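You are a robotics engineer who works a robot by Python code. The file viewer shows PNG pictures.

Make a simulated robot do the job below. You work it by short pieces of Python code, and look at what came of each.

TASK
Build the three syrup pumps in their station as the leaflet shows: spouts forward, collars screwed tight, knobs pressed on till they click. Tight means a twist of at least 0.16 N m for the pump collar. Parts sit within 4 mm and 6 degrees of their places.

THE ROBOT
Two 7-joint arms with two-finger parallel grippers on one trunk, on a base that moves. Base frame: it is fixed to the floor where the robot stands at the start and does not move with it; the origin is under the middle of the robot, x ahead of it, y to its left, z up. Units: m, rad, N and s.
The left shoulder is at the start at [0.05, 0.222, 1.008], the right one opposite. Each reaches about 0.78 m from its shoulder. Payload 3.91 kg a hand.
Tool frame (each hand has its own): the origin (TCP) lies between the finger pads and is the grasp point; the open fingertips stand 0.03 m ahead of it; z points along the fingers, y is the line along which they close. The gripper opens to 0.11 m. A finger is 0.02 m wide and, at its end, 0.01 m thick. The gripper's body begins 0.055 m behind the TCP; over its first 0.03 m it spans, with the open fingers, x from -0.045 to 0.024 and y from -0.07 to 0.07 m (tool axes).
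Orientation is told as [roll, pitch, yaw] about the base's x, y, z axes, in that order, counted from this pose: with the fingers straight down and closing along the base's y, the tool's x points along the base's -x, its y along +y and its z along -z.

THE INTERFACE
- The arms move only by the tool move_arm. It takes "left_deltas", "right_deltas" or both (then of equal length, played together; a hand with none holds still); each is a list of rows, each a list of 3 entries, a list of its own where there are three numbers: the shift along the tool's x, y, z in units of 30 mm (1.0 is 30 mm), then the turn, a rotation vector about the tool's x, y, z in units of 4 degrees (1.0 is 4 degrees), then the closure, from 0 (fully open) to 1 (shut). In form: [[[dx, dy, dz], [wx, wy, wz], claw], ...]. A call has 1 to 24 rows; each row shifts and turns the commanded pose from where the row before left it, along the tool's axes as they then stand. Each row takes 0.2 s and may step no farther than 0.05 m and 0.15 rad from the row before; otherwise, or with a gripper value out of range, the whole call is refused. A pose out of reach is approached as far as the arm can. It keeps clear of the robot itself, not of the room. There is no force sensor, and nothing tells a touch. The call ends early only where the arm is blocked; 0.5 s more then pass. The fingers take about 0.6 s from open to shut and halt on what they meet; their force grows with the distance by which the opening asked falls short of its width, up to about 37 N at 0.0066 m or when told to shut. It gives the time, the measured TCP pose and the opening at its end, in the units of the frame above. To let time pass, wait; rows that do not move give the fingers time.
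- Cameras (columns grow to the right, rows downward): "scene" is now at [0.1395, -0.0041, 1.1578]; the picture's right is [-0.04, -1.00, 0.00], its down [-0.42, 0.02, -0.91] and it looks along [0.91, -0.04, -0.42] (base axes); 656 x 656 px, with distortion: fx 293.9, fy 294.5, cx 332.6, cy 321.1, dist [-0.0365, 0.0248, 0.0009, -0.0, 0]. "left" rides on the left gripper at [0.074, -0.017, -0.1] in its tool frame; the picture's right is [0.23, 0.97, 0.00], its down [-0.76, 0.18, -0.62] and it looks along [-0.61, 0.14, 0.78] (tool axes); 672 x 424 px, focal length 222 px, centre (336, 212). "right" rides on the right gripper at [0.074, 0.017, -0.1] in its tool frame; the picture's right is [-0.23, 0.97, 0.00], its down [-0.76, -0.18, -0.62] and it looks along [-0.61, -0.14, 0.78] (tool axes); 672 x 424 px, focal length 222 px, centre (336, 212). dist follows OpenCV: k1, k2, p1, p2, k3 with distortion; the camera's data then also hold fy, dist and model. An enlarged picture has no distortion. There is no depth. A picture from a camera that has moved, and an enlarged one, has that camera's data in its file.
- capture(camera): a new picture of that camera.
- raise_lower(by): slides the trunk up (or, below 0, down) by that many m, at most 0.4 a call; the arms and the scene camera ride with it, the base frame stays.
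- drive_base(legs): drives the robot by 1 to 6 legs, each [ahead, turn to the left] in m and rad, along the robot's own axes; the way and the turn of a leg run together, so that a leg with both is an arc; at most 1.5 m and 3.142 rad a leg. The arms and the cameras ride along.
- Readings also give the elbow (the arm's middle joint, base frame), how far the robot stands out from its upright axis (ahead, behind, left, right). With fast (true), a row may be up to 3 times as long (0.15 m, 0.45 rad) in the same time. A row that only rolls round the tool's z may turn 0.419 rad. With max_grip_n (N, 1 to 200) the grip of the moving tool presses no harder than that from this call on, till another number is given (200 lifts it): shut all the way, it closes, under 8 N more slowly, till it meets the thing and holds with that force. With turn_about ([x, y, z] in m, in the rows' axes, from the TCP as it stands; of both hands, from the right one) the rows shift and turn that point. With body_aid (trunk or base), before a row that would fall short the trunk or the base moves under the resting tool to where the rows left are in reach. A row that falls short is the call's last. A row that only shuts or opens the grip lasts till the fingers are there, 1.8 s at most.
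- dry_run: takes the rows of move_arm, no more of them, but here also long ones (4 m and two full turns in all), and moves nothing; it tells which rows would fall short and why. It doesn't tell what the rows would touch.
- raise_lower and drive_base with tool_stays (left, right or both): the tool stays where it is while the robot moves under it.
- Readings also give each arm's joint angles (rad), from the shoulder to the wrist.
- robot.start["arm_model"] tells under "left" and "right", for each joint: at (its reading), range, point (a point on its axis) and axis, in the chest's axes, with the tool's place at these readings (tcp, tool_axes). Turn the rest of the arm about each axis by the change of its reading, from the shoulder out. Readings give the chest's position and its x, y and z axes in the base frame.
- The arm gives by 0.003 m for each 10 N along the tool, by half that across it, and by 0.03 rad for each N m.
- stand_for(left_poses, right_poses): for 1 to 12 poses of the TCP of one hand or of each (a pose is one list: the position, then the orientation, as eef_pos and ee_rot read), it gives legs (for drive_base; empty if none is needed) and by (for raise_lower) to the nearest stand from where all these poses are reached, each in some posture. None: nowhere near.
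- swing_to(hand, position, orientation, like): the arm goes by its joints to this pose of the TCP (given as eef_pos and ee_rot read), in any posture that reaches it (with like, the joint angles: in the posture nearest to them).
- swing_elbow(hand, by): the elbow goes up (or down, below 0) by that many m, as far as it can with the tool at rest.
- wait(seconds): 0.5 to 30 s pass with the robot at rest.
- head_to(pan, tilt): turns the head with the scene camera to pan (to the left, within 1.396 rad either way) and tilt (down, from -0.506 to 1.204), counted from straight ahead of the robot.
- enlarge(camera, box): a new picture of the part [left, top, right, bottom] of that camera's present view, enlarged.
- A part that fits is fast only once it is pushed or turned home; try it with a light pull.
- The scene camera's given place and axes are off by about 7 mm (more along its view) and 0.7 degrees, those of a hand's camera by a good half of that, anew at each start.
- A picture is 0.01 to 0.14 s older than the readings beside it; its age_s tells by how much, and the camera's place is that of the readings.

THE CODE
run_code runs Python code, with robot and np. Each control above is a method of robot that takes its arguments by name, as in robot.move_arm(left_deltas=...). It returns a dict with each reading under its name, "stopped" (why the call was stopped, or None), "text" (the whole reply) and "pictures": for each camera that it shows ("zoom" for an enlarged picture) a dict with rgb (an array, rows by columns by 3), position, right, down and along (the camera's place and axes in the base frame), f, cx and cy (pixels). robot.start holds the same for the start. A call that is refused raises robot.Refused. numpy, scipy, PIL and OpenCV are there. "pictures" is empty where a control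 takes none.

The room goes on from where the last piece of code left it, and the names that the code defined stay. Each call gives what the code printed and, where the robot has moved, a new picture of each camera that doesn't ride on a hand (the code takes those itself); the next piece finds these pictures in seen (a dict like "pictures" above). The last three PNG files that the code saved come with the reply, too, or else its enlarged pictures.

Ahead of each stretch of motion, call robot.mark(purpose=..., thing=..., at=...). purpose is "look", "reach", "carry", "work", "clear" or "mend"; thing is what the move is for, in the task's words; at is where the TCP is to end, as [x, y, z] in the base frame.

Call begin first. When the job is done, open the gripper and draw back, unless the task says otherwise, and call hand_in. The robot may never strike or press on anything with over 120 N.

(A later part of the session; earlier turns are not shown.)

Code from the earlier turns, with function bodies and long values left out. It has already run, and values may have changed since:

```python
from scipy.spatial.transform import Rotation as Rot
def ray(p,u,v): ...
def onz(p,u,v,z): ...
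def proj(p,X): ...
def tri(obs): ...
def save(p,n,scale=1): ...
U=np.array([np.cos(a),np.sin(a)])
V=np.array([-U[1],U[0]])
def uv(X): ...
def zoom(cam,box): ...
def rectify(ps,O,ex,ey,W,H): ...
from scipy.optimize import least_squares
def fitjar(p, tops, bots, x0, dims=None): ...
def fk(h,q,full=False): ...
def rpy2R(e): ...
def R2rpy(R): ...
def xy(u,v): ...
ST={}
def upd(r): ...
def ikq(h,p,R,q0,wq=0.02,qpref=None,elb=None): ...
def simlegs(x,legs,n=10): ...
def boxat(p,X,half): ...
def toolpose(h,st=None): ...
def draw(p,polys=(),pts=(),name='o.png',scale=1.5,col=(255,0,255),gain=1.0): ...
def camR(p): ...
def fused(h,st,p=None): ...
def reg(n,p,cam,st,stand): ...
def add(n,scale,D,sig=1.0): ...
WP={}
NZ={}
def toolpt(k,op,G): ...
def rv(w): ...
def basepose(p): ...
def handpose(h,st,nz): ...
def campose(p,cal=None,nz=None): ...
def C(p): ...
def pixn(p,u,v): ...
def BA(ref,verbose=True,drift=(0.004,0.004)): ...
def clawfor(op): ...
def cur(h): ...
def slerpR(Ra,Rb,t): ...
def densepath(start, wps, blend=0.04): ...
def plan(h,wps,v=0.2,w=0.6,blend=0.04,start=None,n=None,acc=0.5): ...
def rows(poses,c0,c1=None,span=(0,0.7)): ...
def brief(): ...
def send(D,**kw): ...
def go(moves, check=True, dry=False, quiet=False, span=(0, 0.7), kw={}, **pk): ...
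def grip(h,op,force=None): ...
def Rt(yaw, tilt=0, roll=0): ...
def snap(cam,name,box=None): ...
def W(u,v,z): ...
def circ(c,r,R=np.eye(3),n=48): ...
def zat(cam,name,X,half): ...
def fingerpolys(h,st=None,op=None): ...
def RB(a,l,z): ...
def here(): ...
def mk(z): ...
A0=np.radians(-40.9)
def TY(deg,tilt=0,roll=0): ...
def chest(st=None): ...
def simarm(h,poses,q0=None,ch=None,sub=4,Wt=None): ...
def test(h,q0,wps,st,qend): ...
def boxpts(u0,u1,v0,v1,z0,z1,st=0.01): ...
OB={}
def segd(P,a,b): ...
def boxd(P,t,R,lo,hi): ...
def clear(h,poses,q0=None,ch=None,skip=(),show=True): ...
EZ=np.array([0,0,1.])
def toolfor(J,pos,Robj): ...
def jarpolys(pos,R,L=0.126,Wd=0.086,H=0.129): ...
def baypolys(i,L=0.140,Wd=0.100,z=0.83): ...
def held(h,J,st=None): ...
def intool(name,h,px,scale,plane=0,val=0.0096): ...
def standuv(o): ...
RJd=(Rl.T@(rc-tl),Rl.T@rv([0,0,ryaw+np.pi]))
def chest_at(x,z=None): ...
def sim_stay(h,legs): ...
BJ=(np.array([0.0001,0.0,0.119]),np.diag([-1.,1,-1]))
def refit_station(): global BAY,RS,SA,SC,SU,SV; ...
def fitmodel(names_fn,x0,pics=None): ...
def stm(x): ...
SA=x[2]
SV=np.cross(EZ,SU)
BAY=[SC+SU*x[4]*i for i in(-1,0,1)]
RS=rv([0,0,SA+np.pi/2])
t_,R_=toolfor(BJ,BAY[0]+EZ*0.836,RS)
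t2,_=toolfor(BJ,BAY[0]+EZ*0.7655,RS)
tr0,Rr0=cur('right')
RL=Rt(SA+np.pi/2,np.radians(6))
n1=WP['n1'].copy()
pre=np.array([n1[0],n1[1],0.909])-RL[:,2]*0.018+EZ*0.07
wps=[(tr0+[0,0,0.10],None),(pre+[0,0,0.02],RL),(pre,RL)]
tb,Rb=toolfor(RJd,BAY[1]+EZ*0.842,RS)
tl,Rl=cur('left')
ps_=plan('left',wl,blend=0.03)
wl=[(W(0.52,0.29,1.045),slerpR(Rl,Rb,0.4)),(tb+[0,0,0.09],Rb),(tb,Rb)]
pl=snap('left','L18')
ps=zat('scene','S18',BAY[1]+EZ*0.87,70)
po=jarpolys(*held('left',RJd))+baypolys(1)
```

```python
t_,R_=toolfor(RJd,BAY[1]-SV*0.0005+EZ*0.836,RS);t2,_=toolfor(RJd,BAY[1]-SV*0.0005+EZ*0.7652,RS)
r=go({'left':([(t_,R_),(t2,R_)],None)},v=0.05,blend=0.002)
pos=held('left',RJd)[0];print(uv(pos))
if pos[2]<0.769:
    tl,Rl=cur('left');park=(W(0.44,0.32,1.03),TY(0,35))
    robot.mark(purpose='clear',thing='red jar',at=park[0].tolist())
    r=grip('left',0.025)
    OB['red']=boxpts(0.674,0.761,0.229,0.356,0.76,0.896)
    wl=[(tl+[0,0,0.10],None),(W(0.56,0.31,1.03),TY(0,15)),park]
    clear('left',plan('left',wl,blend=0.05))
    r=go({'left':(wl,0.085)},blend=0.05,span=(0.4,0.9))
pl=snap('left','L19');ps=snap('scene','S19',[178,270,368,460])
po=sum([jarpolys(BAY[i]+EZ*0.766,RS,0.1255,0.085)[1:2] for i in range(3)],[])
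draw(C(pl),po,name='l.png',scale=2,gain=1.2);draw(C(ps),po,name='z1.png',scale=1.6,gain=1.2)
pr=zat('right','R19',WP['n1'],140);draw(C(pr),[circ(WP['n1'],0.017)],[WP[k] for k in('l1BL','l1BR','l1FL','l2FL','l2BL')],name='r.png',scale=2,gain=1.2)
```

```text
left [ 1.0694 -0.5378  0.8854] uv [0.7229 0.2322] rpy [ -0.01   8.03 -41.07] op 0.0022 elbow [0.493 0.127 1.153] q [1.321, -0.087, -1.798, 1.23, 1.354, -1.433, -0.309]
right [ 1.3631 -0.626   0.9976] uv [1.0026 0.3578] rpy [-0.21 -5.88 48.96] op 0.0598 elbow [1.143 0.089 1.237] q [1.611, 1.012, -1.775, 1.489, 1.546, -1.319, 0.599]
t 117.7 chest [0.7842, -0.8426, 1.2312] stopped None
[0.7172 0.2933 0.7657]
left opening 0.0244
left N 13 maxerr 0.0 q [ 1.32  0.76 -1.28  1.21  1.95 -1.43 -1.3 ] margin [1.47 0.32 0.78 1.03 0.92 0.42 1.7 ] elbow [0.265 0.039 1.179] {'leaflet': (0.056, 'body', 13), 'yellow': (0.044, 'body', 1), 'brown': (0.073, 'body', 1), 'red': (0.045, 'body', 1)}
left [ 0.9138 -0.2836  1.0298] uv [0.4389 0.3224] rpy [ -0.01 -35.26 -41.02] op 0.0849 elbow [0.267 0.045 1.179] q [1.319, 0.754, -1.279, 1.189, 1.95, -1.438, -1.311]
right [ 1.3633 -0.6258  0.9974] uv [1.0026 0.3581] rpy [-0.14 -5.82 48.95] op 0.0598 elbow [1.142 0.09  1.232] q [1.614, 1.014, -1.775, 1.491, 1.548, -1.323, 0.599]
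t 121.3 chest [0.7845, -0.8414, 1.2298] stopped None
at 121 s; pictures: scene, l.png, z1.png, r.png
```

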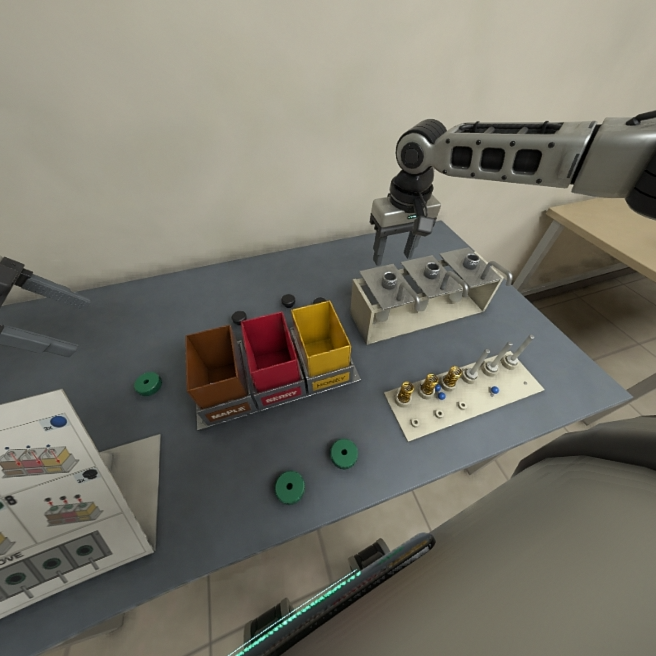

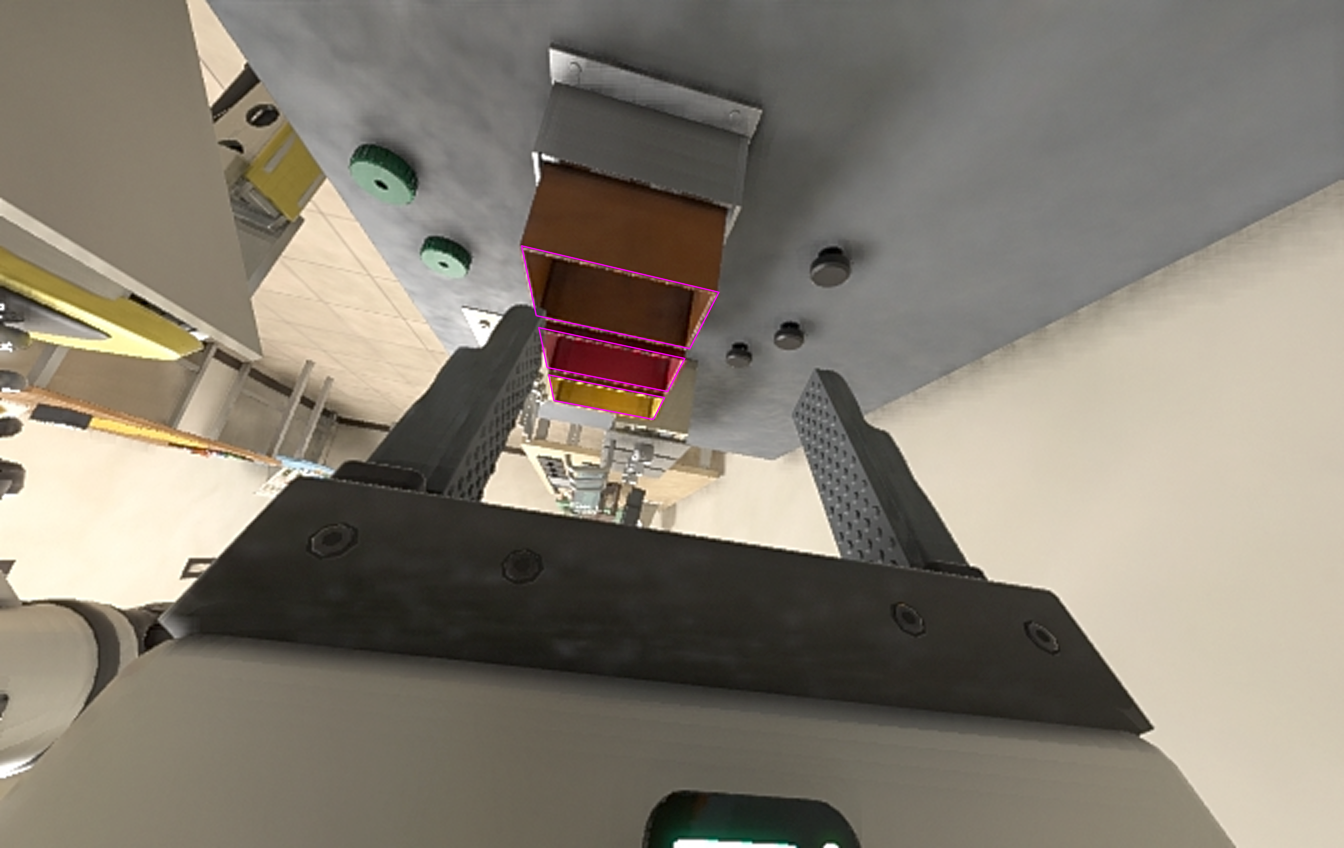

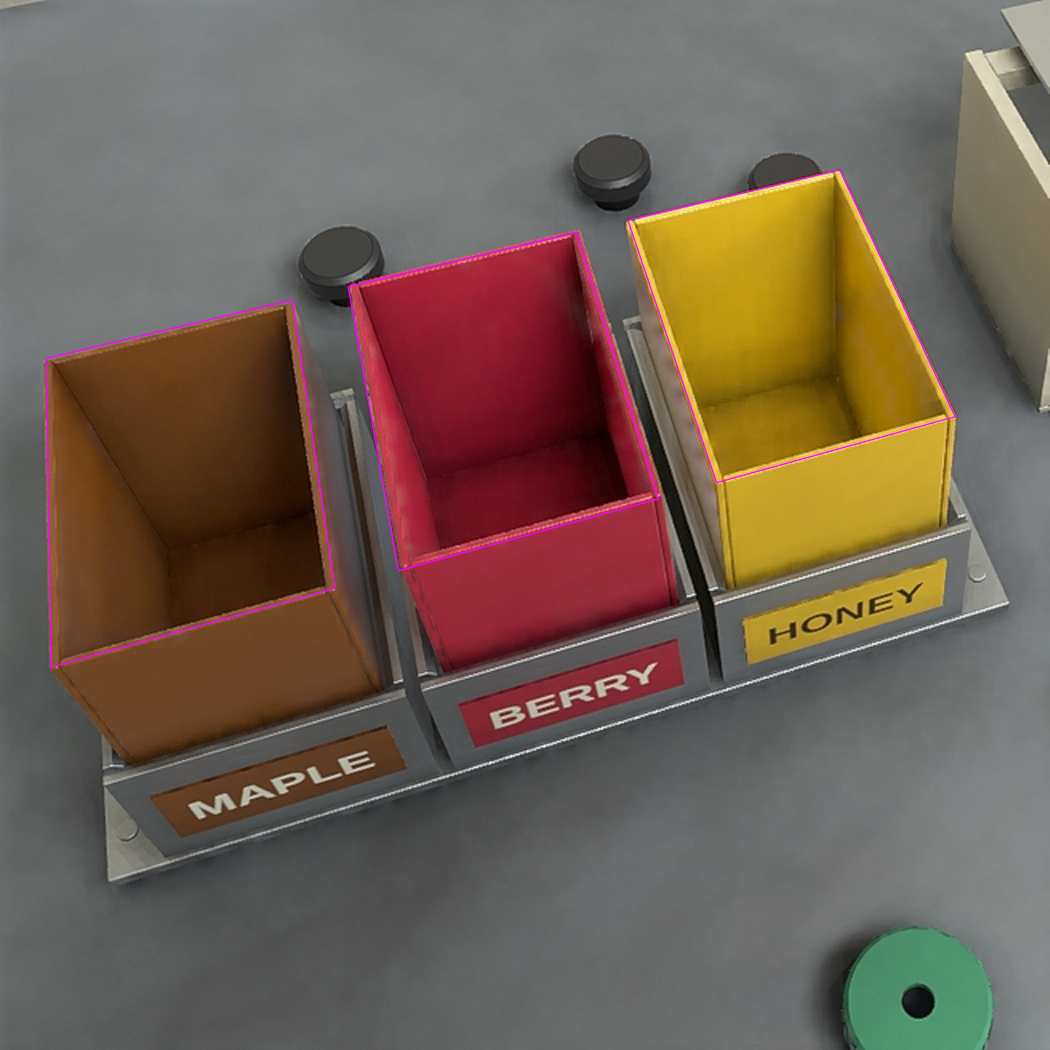

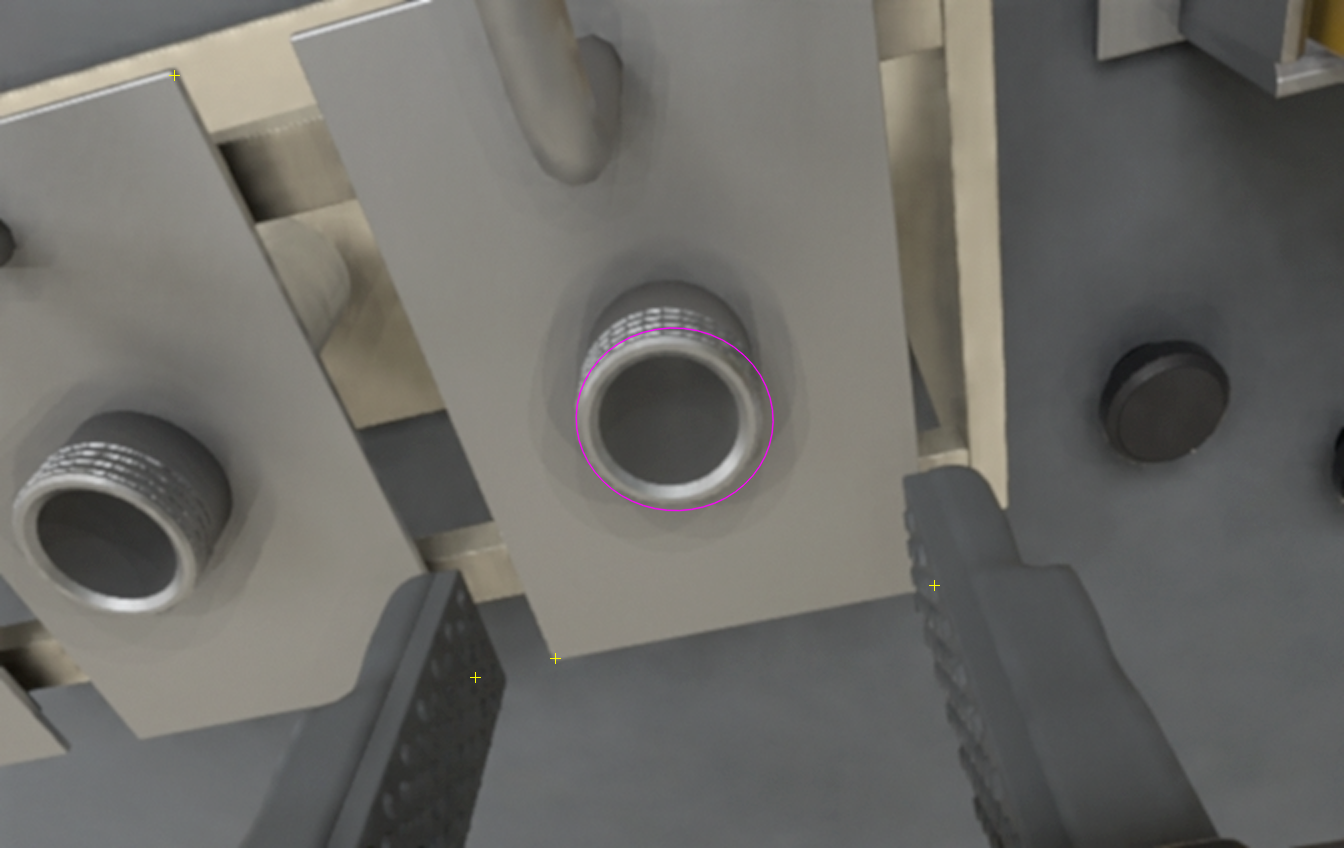

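```python
ps=snap('scene','S19lid',[345,215,520,390]);draw(ps,name='z1.png',scale=1.6,gain=1.1)
pl=snap('left','L19a',[220,10,470,222]);draw(pl,name='l.png',scale=2,gain=1.2);print(pl['rgb'].shape)
pr=snap('right','R19a',[60,0,560,316]);draw(pr,name='r.png',scale=2,gain=1.2)
```

```text
(424, 672, 3)
at 121 s; pictures: z1.png, l.png, r.png
```

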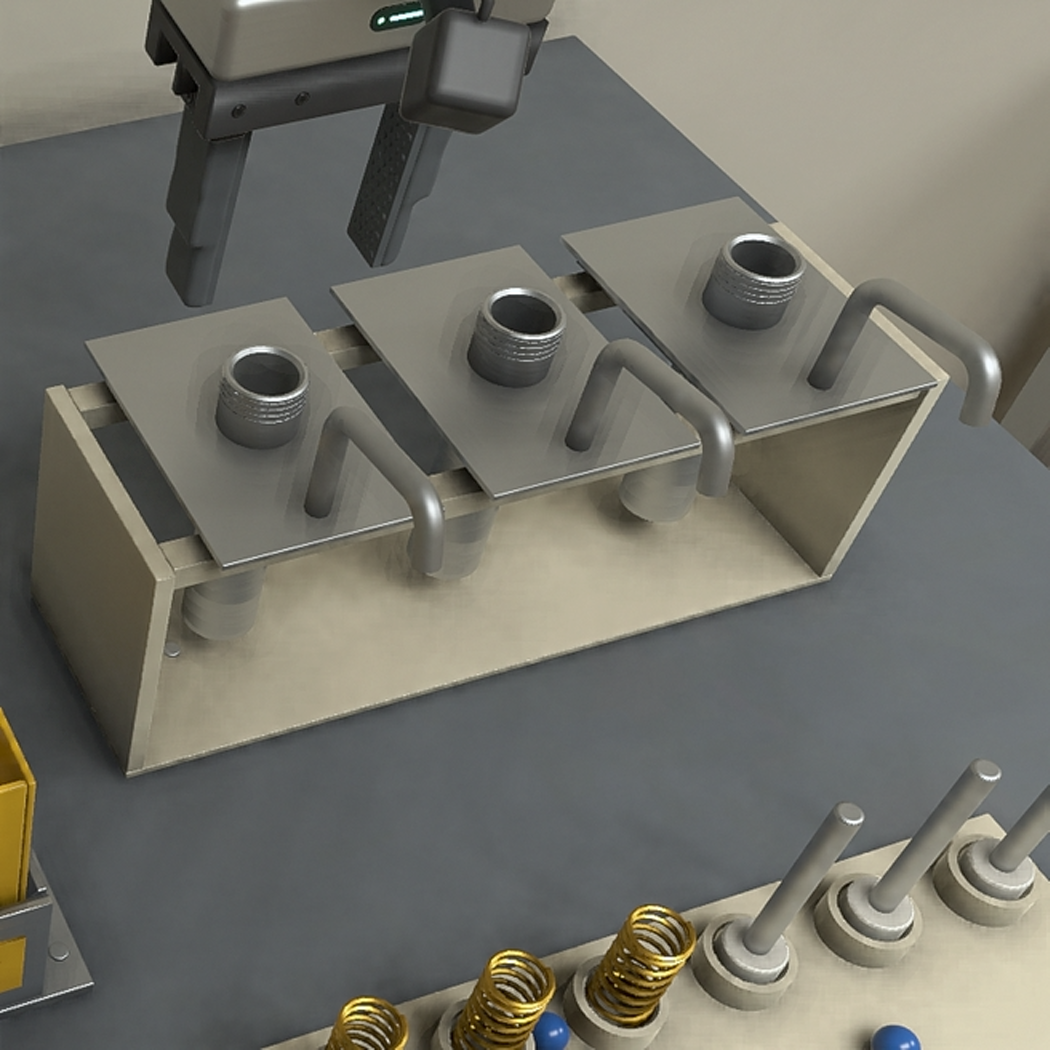

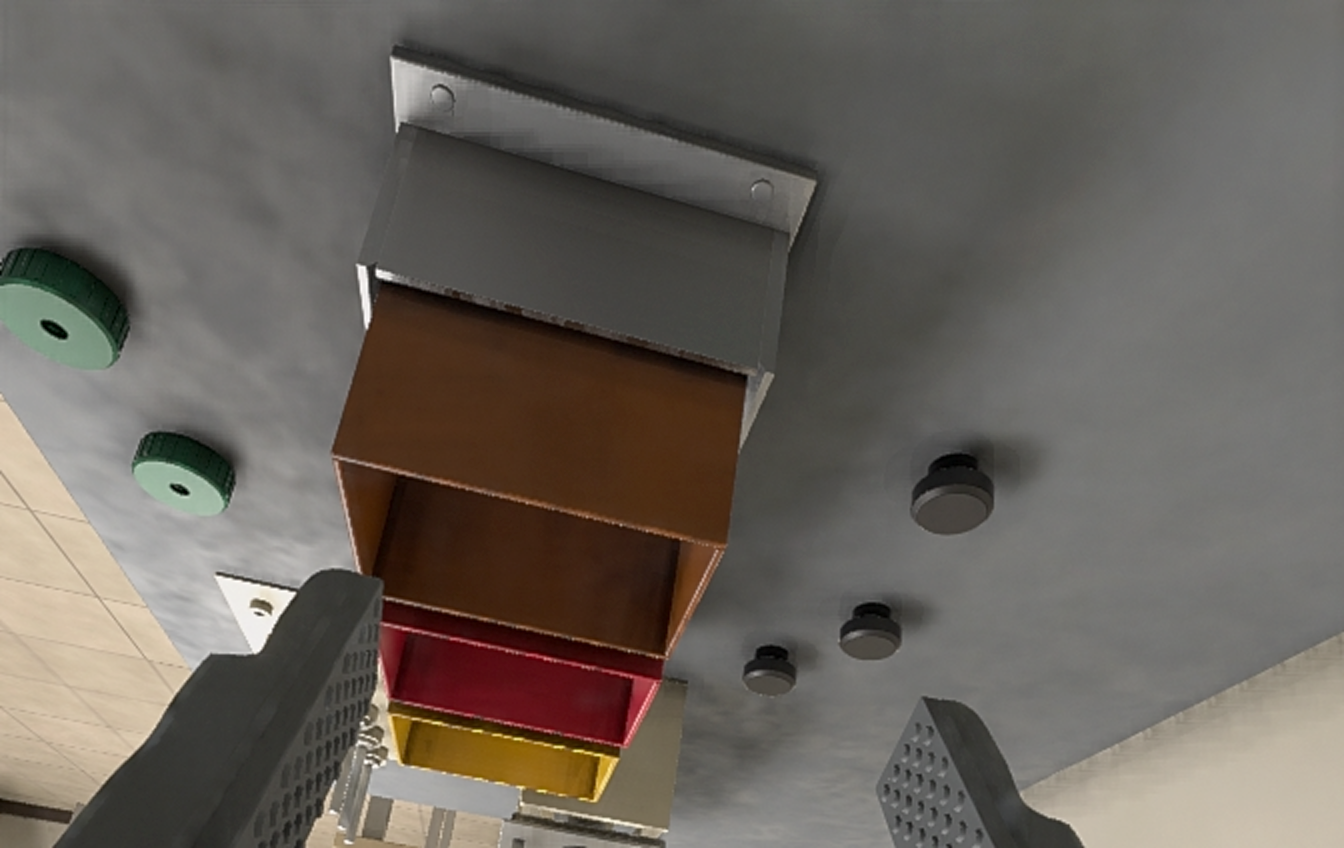

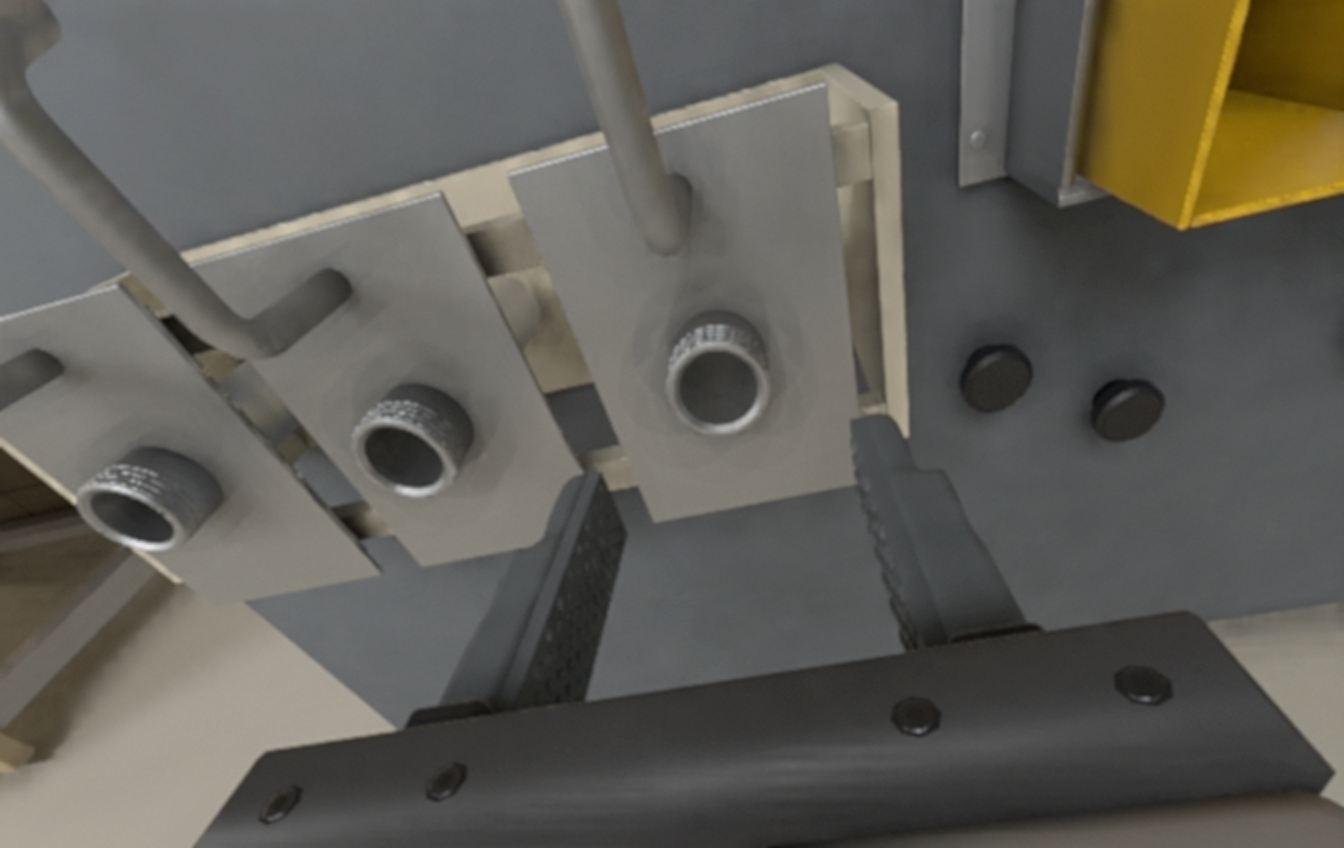

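```python
add('S19',1.6,dict(j1BL=(47,359),j1BR=(291,302),j1FR=(334,589),j1FL=(52,665),j2BL=(349,286),j2BR=(580,232),j2FR=(659,497),j2FL=(400,568),j3BL=(627,222),j3BR=(839,172),j3FR=(956,416),j3FL=(717,481),c1n=(918,1000),k1=(340,252),k2=(611,158),plFL=(108,881),plFR=(1009,604)))
add('L19a',2,dict(j1FL=(332,456),j1BL=(727,545),j1BR=(664,659),j2BL=(661,679),j2BR=(626,747),j3BL=(620,757),j3BR=(598,801),j3FR=(400,763),c2=(54,329),c1n=(179,489),k1=(951,514),k2=(869,644),k3=(769,682),scrLF=(442,99),scrLB=(762,191),b1FL=(357,265),b1BL=(775,373)))
add('R19a',2,dict(n1=(717,387),n2=(404,455),n3=(130,516),l1FL=(827,84),l1FR=(508,175),l1BR=(655,522),l2FL=(441,192),l2BR=(421,567),l3FL=(117,285),l3BL=(382,574),j3BR=(1183,231),k3=(995,382),k2=(1127,413)))
add('S19lid',1.6,{**dict(n1=(265,371),n2=(522,312),n3=(763,256),l1BL=(85,341),l1BR=(287,297),l1FL=(222,566),l2BL=(330,287),l2BR=(518,246),l2FL=(494,497),l3BL=(561,236),l3BR=(738,197),l3FL=(745,432),l3FR=(936,383),rackFL=(127,776),p1=(849,813),p2=(986,770),plFR=(93,985),scrRF=(59,952)),'right:so+':(238,110),'right:si+':(303,98)})
sd=BA(3,drift=(0.001,0.0007))
CORN=dict(BL=(-1,1),BR=(1,1),FL=(-1,-1),FR=(1,-1))
def lidm(i):
    def f(x):
        M={'l%d%s'%(i,nm):np.array([x[0],x[1],x[3]])+rv([0,0,x[2]])@[a*x[4],b*x[5],0] for nm,(a,b) in CORN.items()};M['n%d'%i]=np.array([x[0],x[1],x[6]]);return M
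    return f
LID={};JAR={}
for i in(1,2,3):
    n=WP['n%d'%i];x,e=fitmodel(lidm(i),np.array([n[0],n[1],SA,0.893,0.045,0.065,0.918]));LID[i]=x;print('lid',i,uv([*x[:2],0])[:2],np.degrees(x[2]-A0).round(2),x[3:],round(e,2))
for i in(1,2,3):
    f=lambda x:{'j%d%s'%(i,nm):np.array([x[0],x[1],x[3]])+rv([0,0,x[2]])@[a*0.0425,b*0.0625,0] for nm,(a,b) in CORN.items()}
    x,e=fitmodel(f,np.array([*BAY[i-1][:2],SA,0.895]));JAR[i]=x;print('jar',i,uv([*x[:2],0])[:2],np.degrees(x[2]-A0).round(2),x[3],round(e,2))
```

```text
rms 0.7930576710484507 worst [(('L6b', 'left:tip-+'), np.float64(3.2)), (('Z4', 'l1FL'), np.float64(2.6)), (('R19a', 'k2'), np.float64(2.5)), (('S3f', 'left:tip-+'), np.float64(2.4)), (('S3b', 'l1FL'), np.float64(2.4))]
scene [ -6.2865  -1.3746  -4.1018 -12.7878   3.7701  -4.7405] +- [0.5953 0.7732 0.7744 1.2284 1.0472 1.003 ]
left [-1.4485 -1.5704  6.7509  9.3534 -4.4084 -4.2763] +- [0.1144 0.3348 0.4679 1.1607 0.8581 0.8757]
right [ 2.2833 -0.8759 -1.2257  0.9857  6.5143 -1.9253] +- [0.1598 0.3615 0.4803 1.5378 1.2855 1.2312]
geo [  9.6027   1.0816  29.6655  23.4831  25.1827  45.9057 -64.3403] drift {0: array([0.3137, 0.1748, 0.0377]), 1: array([-0.6107,  0.6144, -0.1505]), 2: array([ 0.1546, -0.5478,  0.4534])}
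lid 1 [1.0069 0.3607] -0.27 [0.8928 0.0447 0.0644 0.918 ] 0.83
lid 2 [1.1166 0.3605] -0.48 [0.8926 0.0446 0.0648 0.9173] 0.67
lid 3 [1.2269 0.3604] -0.4 [0.8921 0.0447 0.0647 0.9168] 0.76
jar 1 [0.6121 0.2922] -0.38 0.8957709199558467 0.94
jar 2 [0.7176 0.2926] -0.51 0.8953850106695858 0.52
jar 3 [0.8215 0.2914] 0.05 0.8956556636265625 0.77
at 121 s; pictures: none, as the robot has not moved
```

```python
def zonaxis(pn,px,scale,c,r):
    # height at which the ray meets the near side of a vertical cylinder
    o,d=ray(C(pn),(px[0]+.5)/scale-.5,(px[1]+.5)/scale-.5);t=((c[:2]-o[:2])@d[:2])/(d[:2]@d[:2])-r/np.linalg.norm(d[:2]);return (o+t*d)[2]
print('tube bottom',zonaxis('S19lid',(218,641),1.6,LID[1],0.016),zonaxis('S8lid',(218,642),1.6,LID[1],0.016))
def lidpose(i): x=LID[i];return np.array([x[0],x[1],0.8926]),rv([0,0,x[2]+np.pi/2])
def lidpolys(pos,R):
    return [jarpolys(pos,R,0.1294,0.0894)[0],circ(pos+R[:,2]*0.0248,0.0165,R),circ(pos+R[:,2]*0.0235,0.012,R)]
def lidgrasp(i,tilt=6):
    pos,R=lidpose(i);Rg=Rt(LID[i][2]+np.pi/2,np.radians(tilt));return pos+EZ*0.0145-Rg[:,2]*0.020,Rg
tg,Rg=lidgrasp(1)
r=go({'right':([(tg+[0,0,0.03],Rg),(tg,Rg)],0.05)},v=0.12,blend=0.01,quiet=True)
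r=grip('right',0,force=200);brief()
pr=snap('right','R20',[60,0,560,316]);draw(C(pr),lidpolys(*lidpose(1)),name='r.png',scale=2,gain=1.2)
t,R=handpose('right',ST,NZ);lp=lidpose(1);LJ=(R.T@(lp[0]-t),R.T@lp[1]);print(LJ)
```

```text
tube bottom 0.7821765826070781 0.7819017391099276
right opening 0.0317
left [ 0.9142 -0.2841  1.0294] uv [0.4394 0.3223] rpy [ -0.02 -35.11 -41.03] op 0.0849 elbow [0.267 0.045 1.179] q [1.319, 0.754, -1.281, 1.19, 1.948, -1.438, -1.309]
right [ 1.3682 -0.6277  0.9267] uv [1.0076 0.3598] rpy [-0.16 -6.19 48.58] op 0.0317 elbow [1.134 0.097 1.207] q [1.463, 0.977, -1.789, 1.414, 1.494, -1.169, 0.59]
t 123.9 chest [0.7845, -0.8414, 1.2298] stopped None
(array([0.0025, 0.0008, 0.0336]), array([[-0.9942,  0.0042, -0.1074],
       [ 0.0046,  1.    , -0.0031],
       [ 0.1074, -0.0036, -0.9942]]))
at 124 s; pictures: scene, r.png
```

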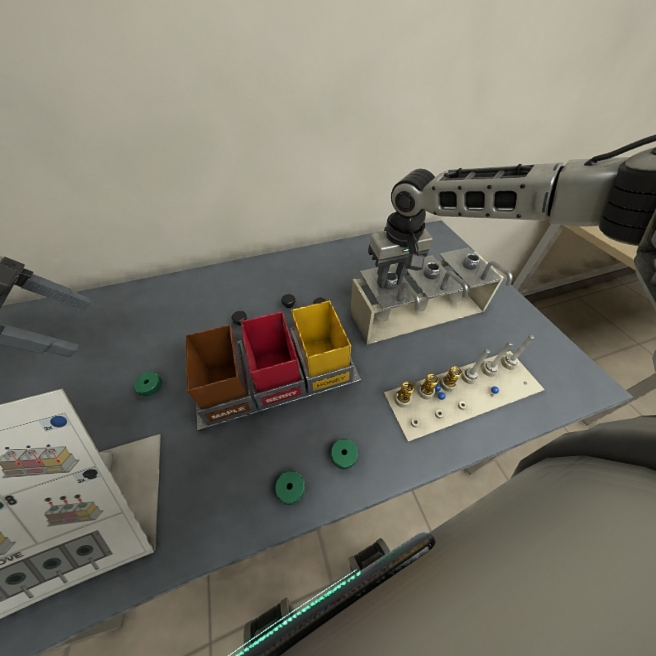

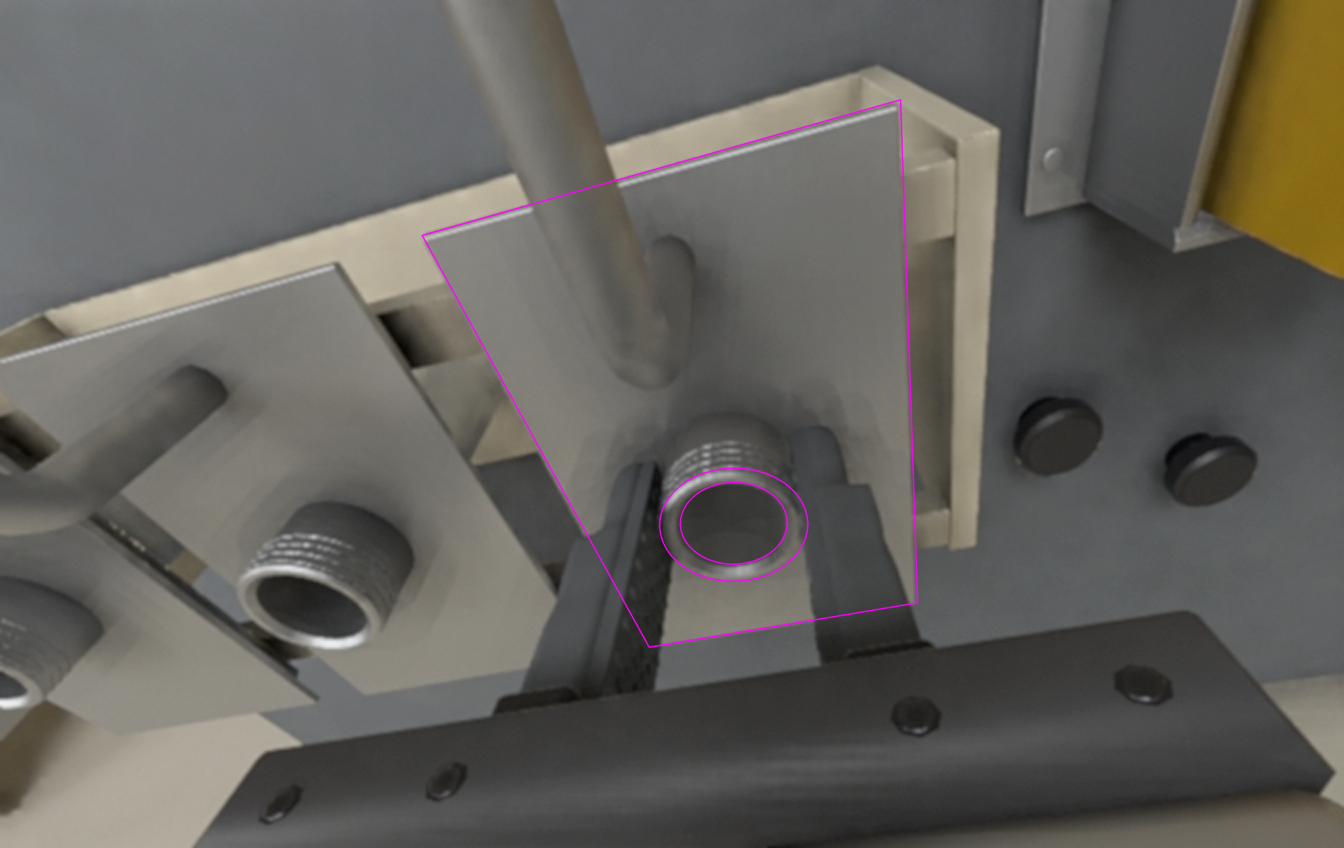

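```python
OB['lefthand']=boxpts(0.28,0.47,0.24,0.40,0.995,1.25)
def seatpose(j,dz=0): x=JAR[j];return np.array([x[0],x[1],0.8985+dz]),rv([0,0,x[2]+np.pi/2])
def carry_lid(j):
    t0,R0_=cur('right');tb,Rb=toolfor(LJ,*seatpose(j,0.018))
    robot.mark(purpose='carry',thing='pump lid',at=(tb-EZ*0.018).tolist())
    wps=[(t0+EZ*0.15,None),(np.array([tb[0],tb[1],t0[2]+0.15]),Rb),(tb,Rb)]
    clear('right',plan('right',wps,blend=0.03))
    return go({'right':(wps,None)},blend=0.03,v=0.17)
r=carry_lid(1)
def look_lid(tag,j):
    pos,R=held('right',LJ);po=lidpolys(pos,R)+jarpolys(np.array([*JAR[j][:2],JAR[j][3]]),seatpose(j)[1],0.125,0.085)[:1]
    pr=snap('right','R'+tag,[60,0,560,316]);ps=zat('scene','S'+tag,pos,58);pl=zat('left','L'+tag,pos,90)
    draw(C(pr),po,name='r.png',scale=2,gain=1.2);draw(C(ps),po,name='z1.png',scale=1.6,gain=1.2);draw(C(pl),po,name='l.png',scale=2,gain=1.2)
    print(uv(pos),uv(seatpose(j)[0]))
look_lid('21',1)
```

```text
right N 19 maxerr 0.0 q [ 1.5   0.04 -1.79  1.25  1.47 -1.32  1.37] margin [1.23 0.44 0.77 0.87 1.24 0.49 1.63] elbow [0.88  0.185 1.206] {'leaflet': (0.076, 'body', 19), 'spouts': (0.035, 'body', 1), 'lefthand': (0.067, 'body', 16)}
left [ 0.9141 -0.2847  1.0289] uv [0.4398 0.3218] rpy [  0.04 -35.13 -41.13] op 0.0849 elbow [0.264 0.041 1.182] q [1.335, 0.759, -1.314, 1.194, 1.969, -1.422, -1.316]
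right [ 1.0246 -0.4232  0.9523] uv [0.6139 0.2895] rpy [-0.06 -6.13 48.48] op 0.0317 elbow [0.885 0.183 1.207] q [1.506, 0.045, -1.789, 1.262, 1.47, -1.319, 1.374]
t 128.8 chest [0.7847, -0.8416, 1.23] stopped None
[0.6132 0.2907 0.9186] [0.6121 0.2922 0.8985]
at 129 s; pictures: scene, r.png, z1.png, l.png
```

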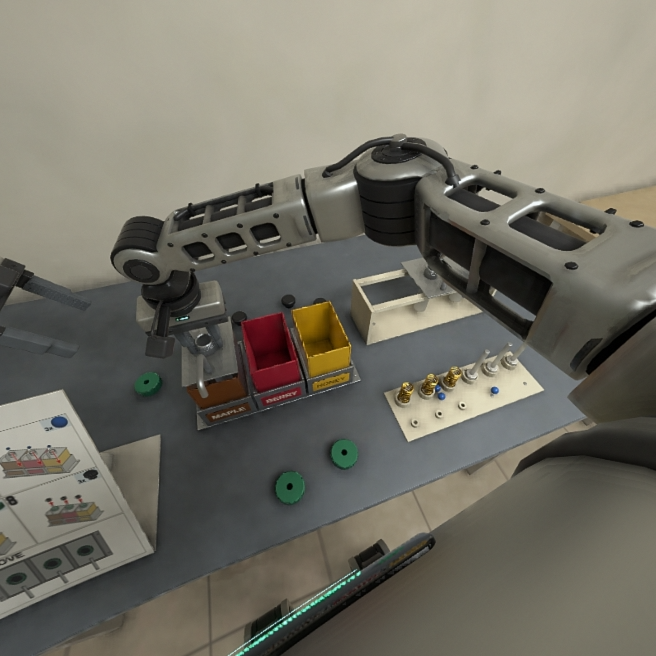

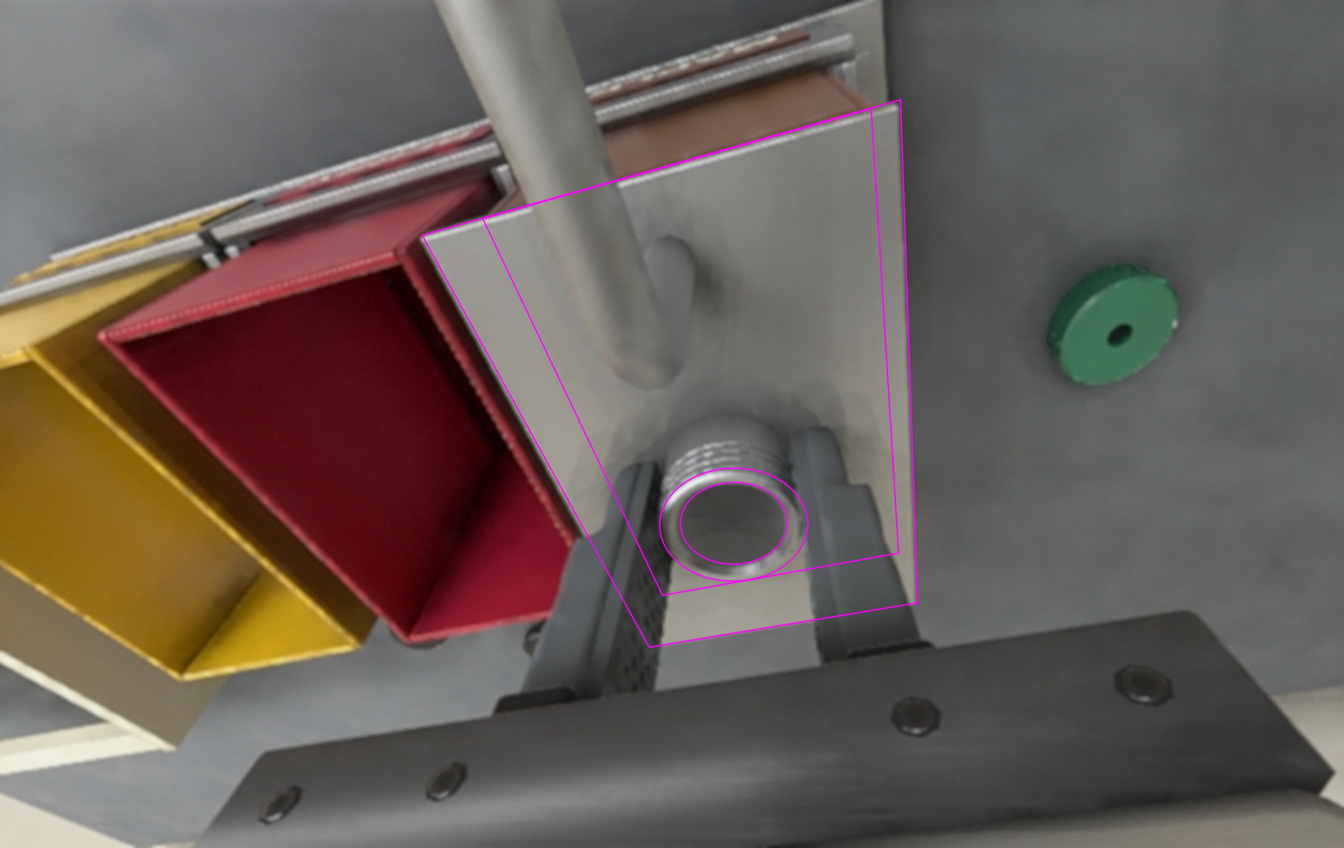

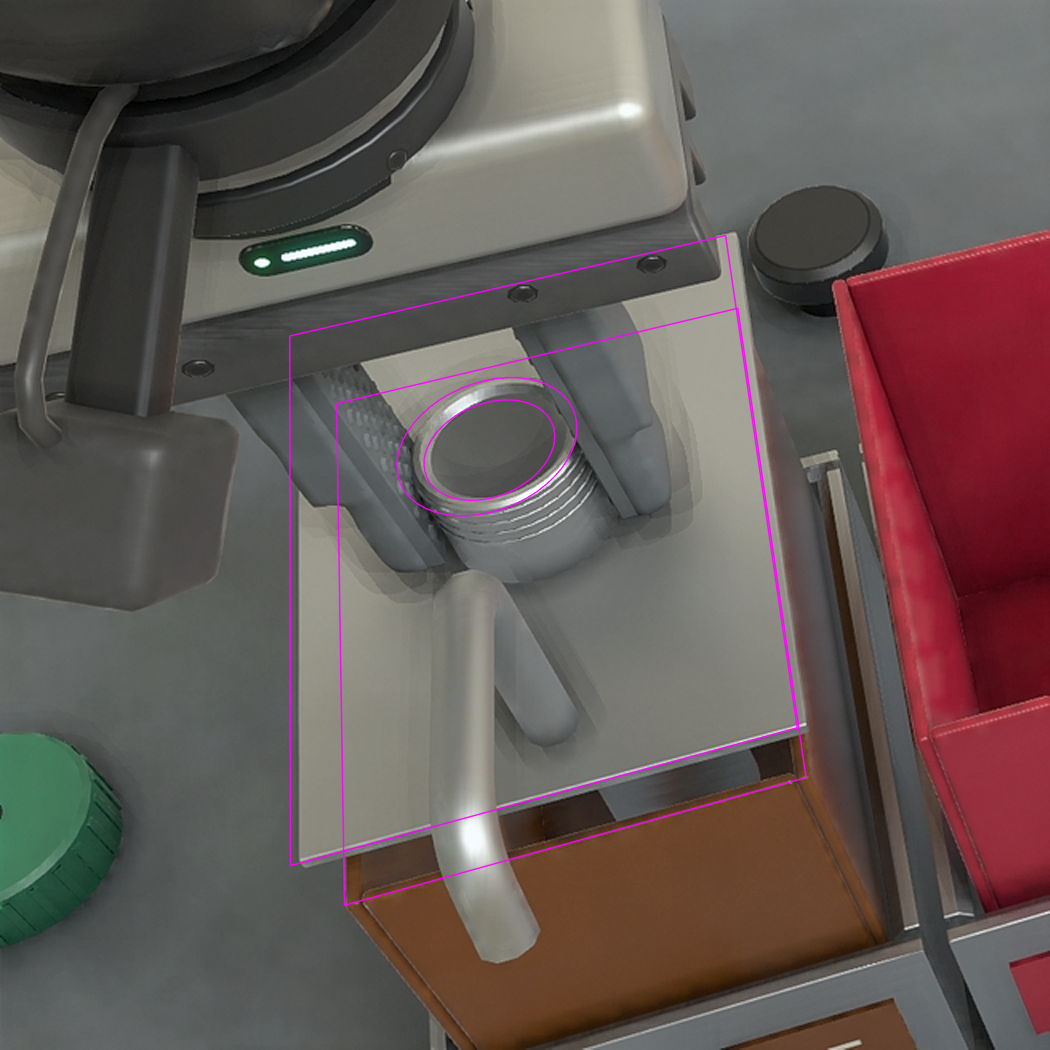

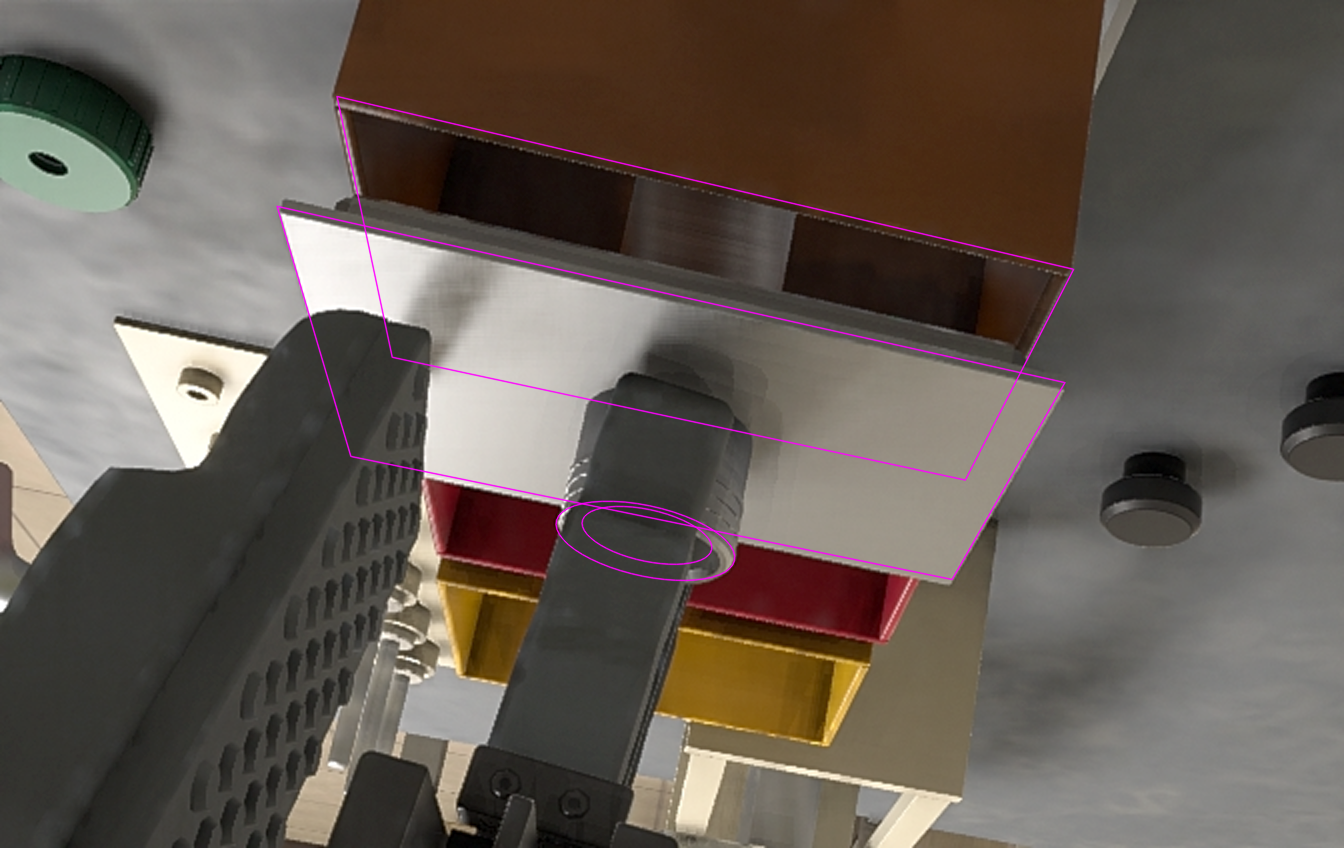

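```python
def px(q,s): return (np.array(q,float)+0.5)/s-0.5
def fitpose(model,obs,pos,R,free=(0,1,2,5),prior=(0.005,0.02)):
    # model: name->local point ; obs: list (pic,scale,{name:px})
    cams={o[0]:C(o[0]) for o in obs}
    def un(x):
        d=np.zeros(6);d[list(free)]=x;return pos+d[:3],rv(d[3:])@R
    def res(x):
        p,Rr=un(x);r=[proj(cams[n],p+Rr@model[k])[0]-px(q,s) for n,s,D in obs for k,q in D.items()]
        return np.concatenate(r+[x/np.array([prior[0] if f<3 else prior[1] for f in free])])
    so=least_squares(res,np.zeros(len(free)),x_scale=0.001);p,Rr=un(so.x)
    print('fit shift mm (u,v,z)',(np.r_[(p-pos)[:2]@U,(p-pos)[:2]@V,(p-pos)[2]]*1000).round(2),'rot deg',np.degrees(Rot.from_matrix(Rr@R.T).as_rotvec()).round(2),'max px',np.abs(so.fun).max().round(2))
    return p,Rr
LM={k:np.array([b*0.0647,-a*0.0447,0]) for k,(a,b) in CORN.items()};LM['n']=np.array([0,0,0.0248])
p_,R_=fitpose(LM,[('S21',1.6,dict(BR=(738,233),FR=(807,727),FL=(299,864))),('L21',2,dict(FL=(279,210),BL=(1062,389),BR=(949,584)))],*held('right',LJ))
def setJ(h,p,R):
    t,Rh=cur(h);return (Rh.T@(p-t),Rh.T@R)
LJc=setJ('right',p_,R_)
t1,R1_=toolfor(LJc,*seatpose(1,0.012));t2,_=toolfor(LJc,*seatpose(1,-0.0012))
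r=go({'right':([(t1,R1_),(t2,R1_)],None)},v=0.025,blend=0.001)
LJ_=LJ;LJ=LJc;look_lid('22',1);LJ=LJ_
```

```text
fit shift mm (u,v,z) [ 2.04 -0.16 -0.14] rot deg [-0.   -0.   -0.37] max px 1.19
left [ 0.9147 -0.2855  1.0285] uv [0.4408 0.3216] rpy [  0.08 -35.14 -41.14] op 0.0849 elbow [0.264 0.041 1.182] q [1.335, 0.759, -1.314, 1.194, 1.969, -1.421, -1.316]
right [ 1.0236 -0.4192  0.9323] uv [0.6106 0.2918] rpy [-0.16 -6.02 49.06] op 0.0317 elbow [0.875 0.181 1.197] q [1.464, 0.021, -1.801, 1.211, 1.445, -1.293, 1.347]
t 130.4 chest [0.7846, -0.8419, 1.2301] stopped None
[0.6119 0.2928 0.8984] [0.6121 0.2922 0.8985]
at 130 s; pictures: scene, r.png, z1.png, l.png
```

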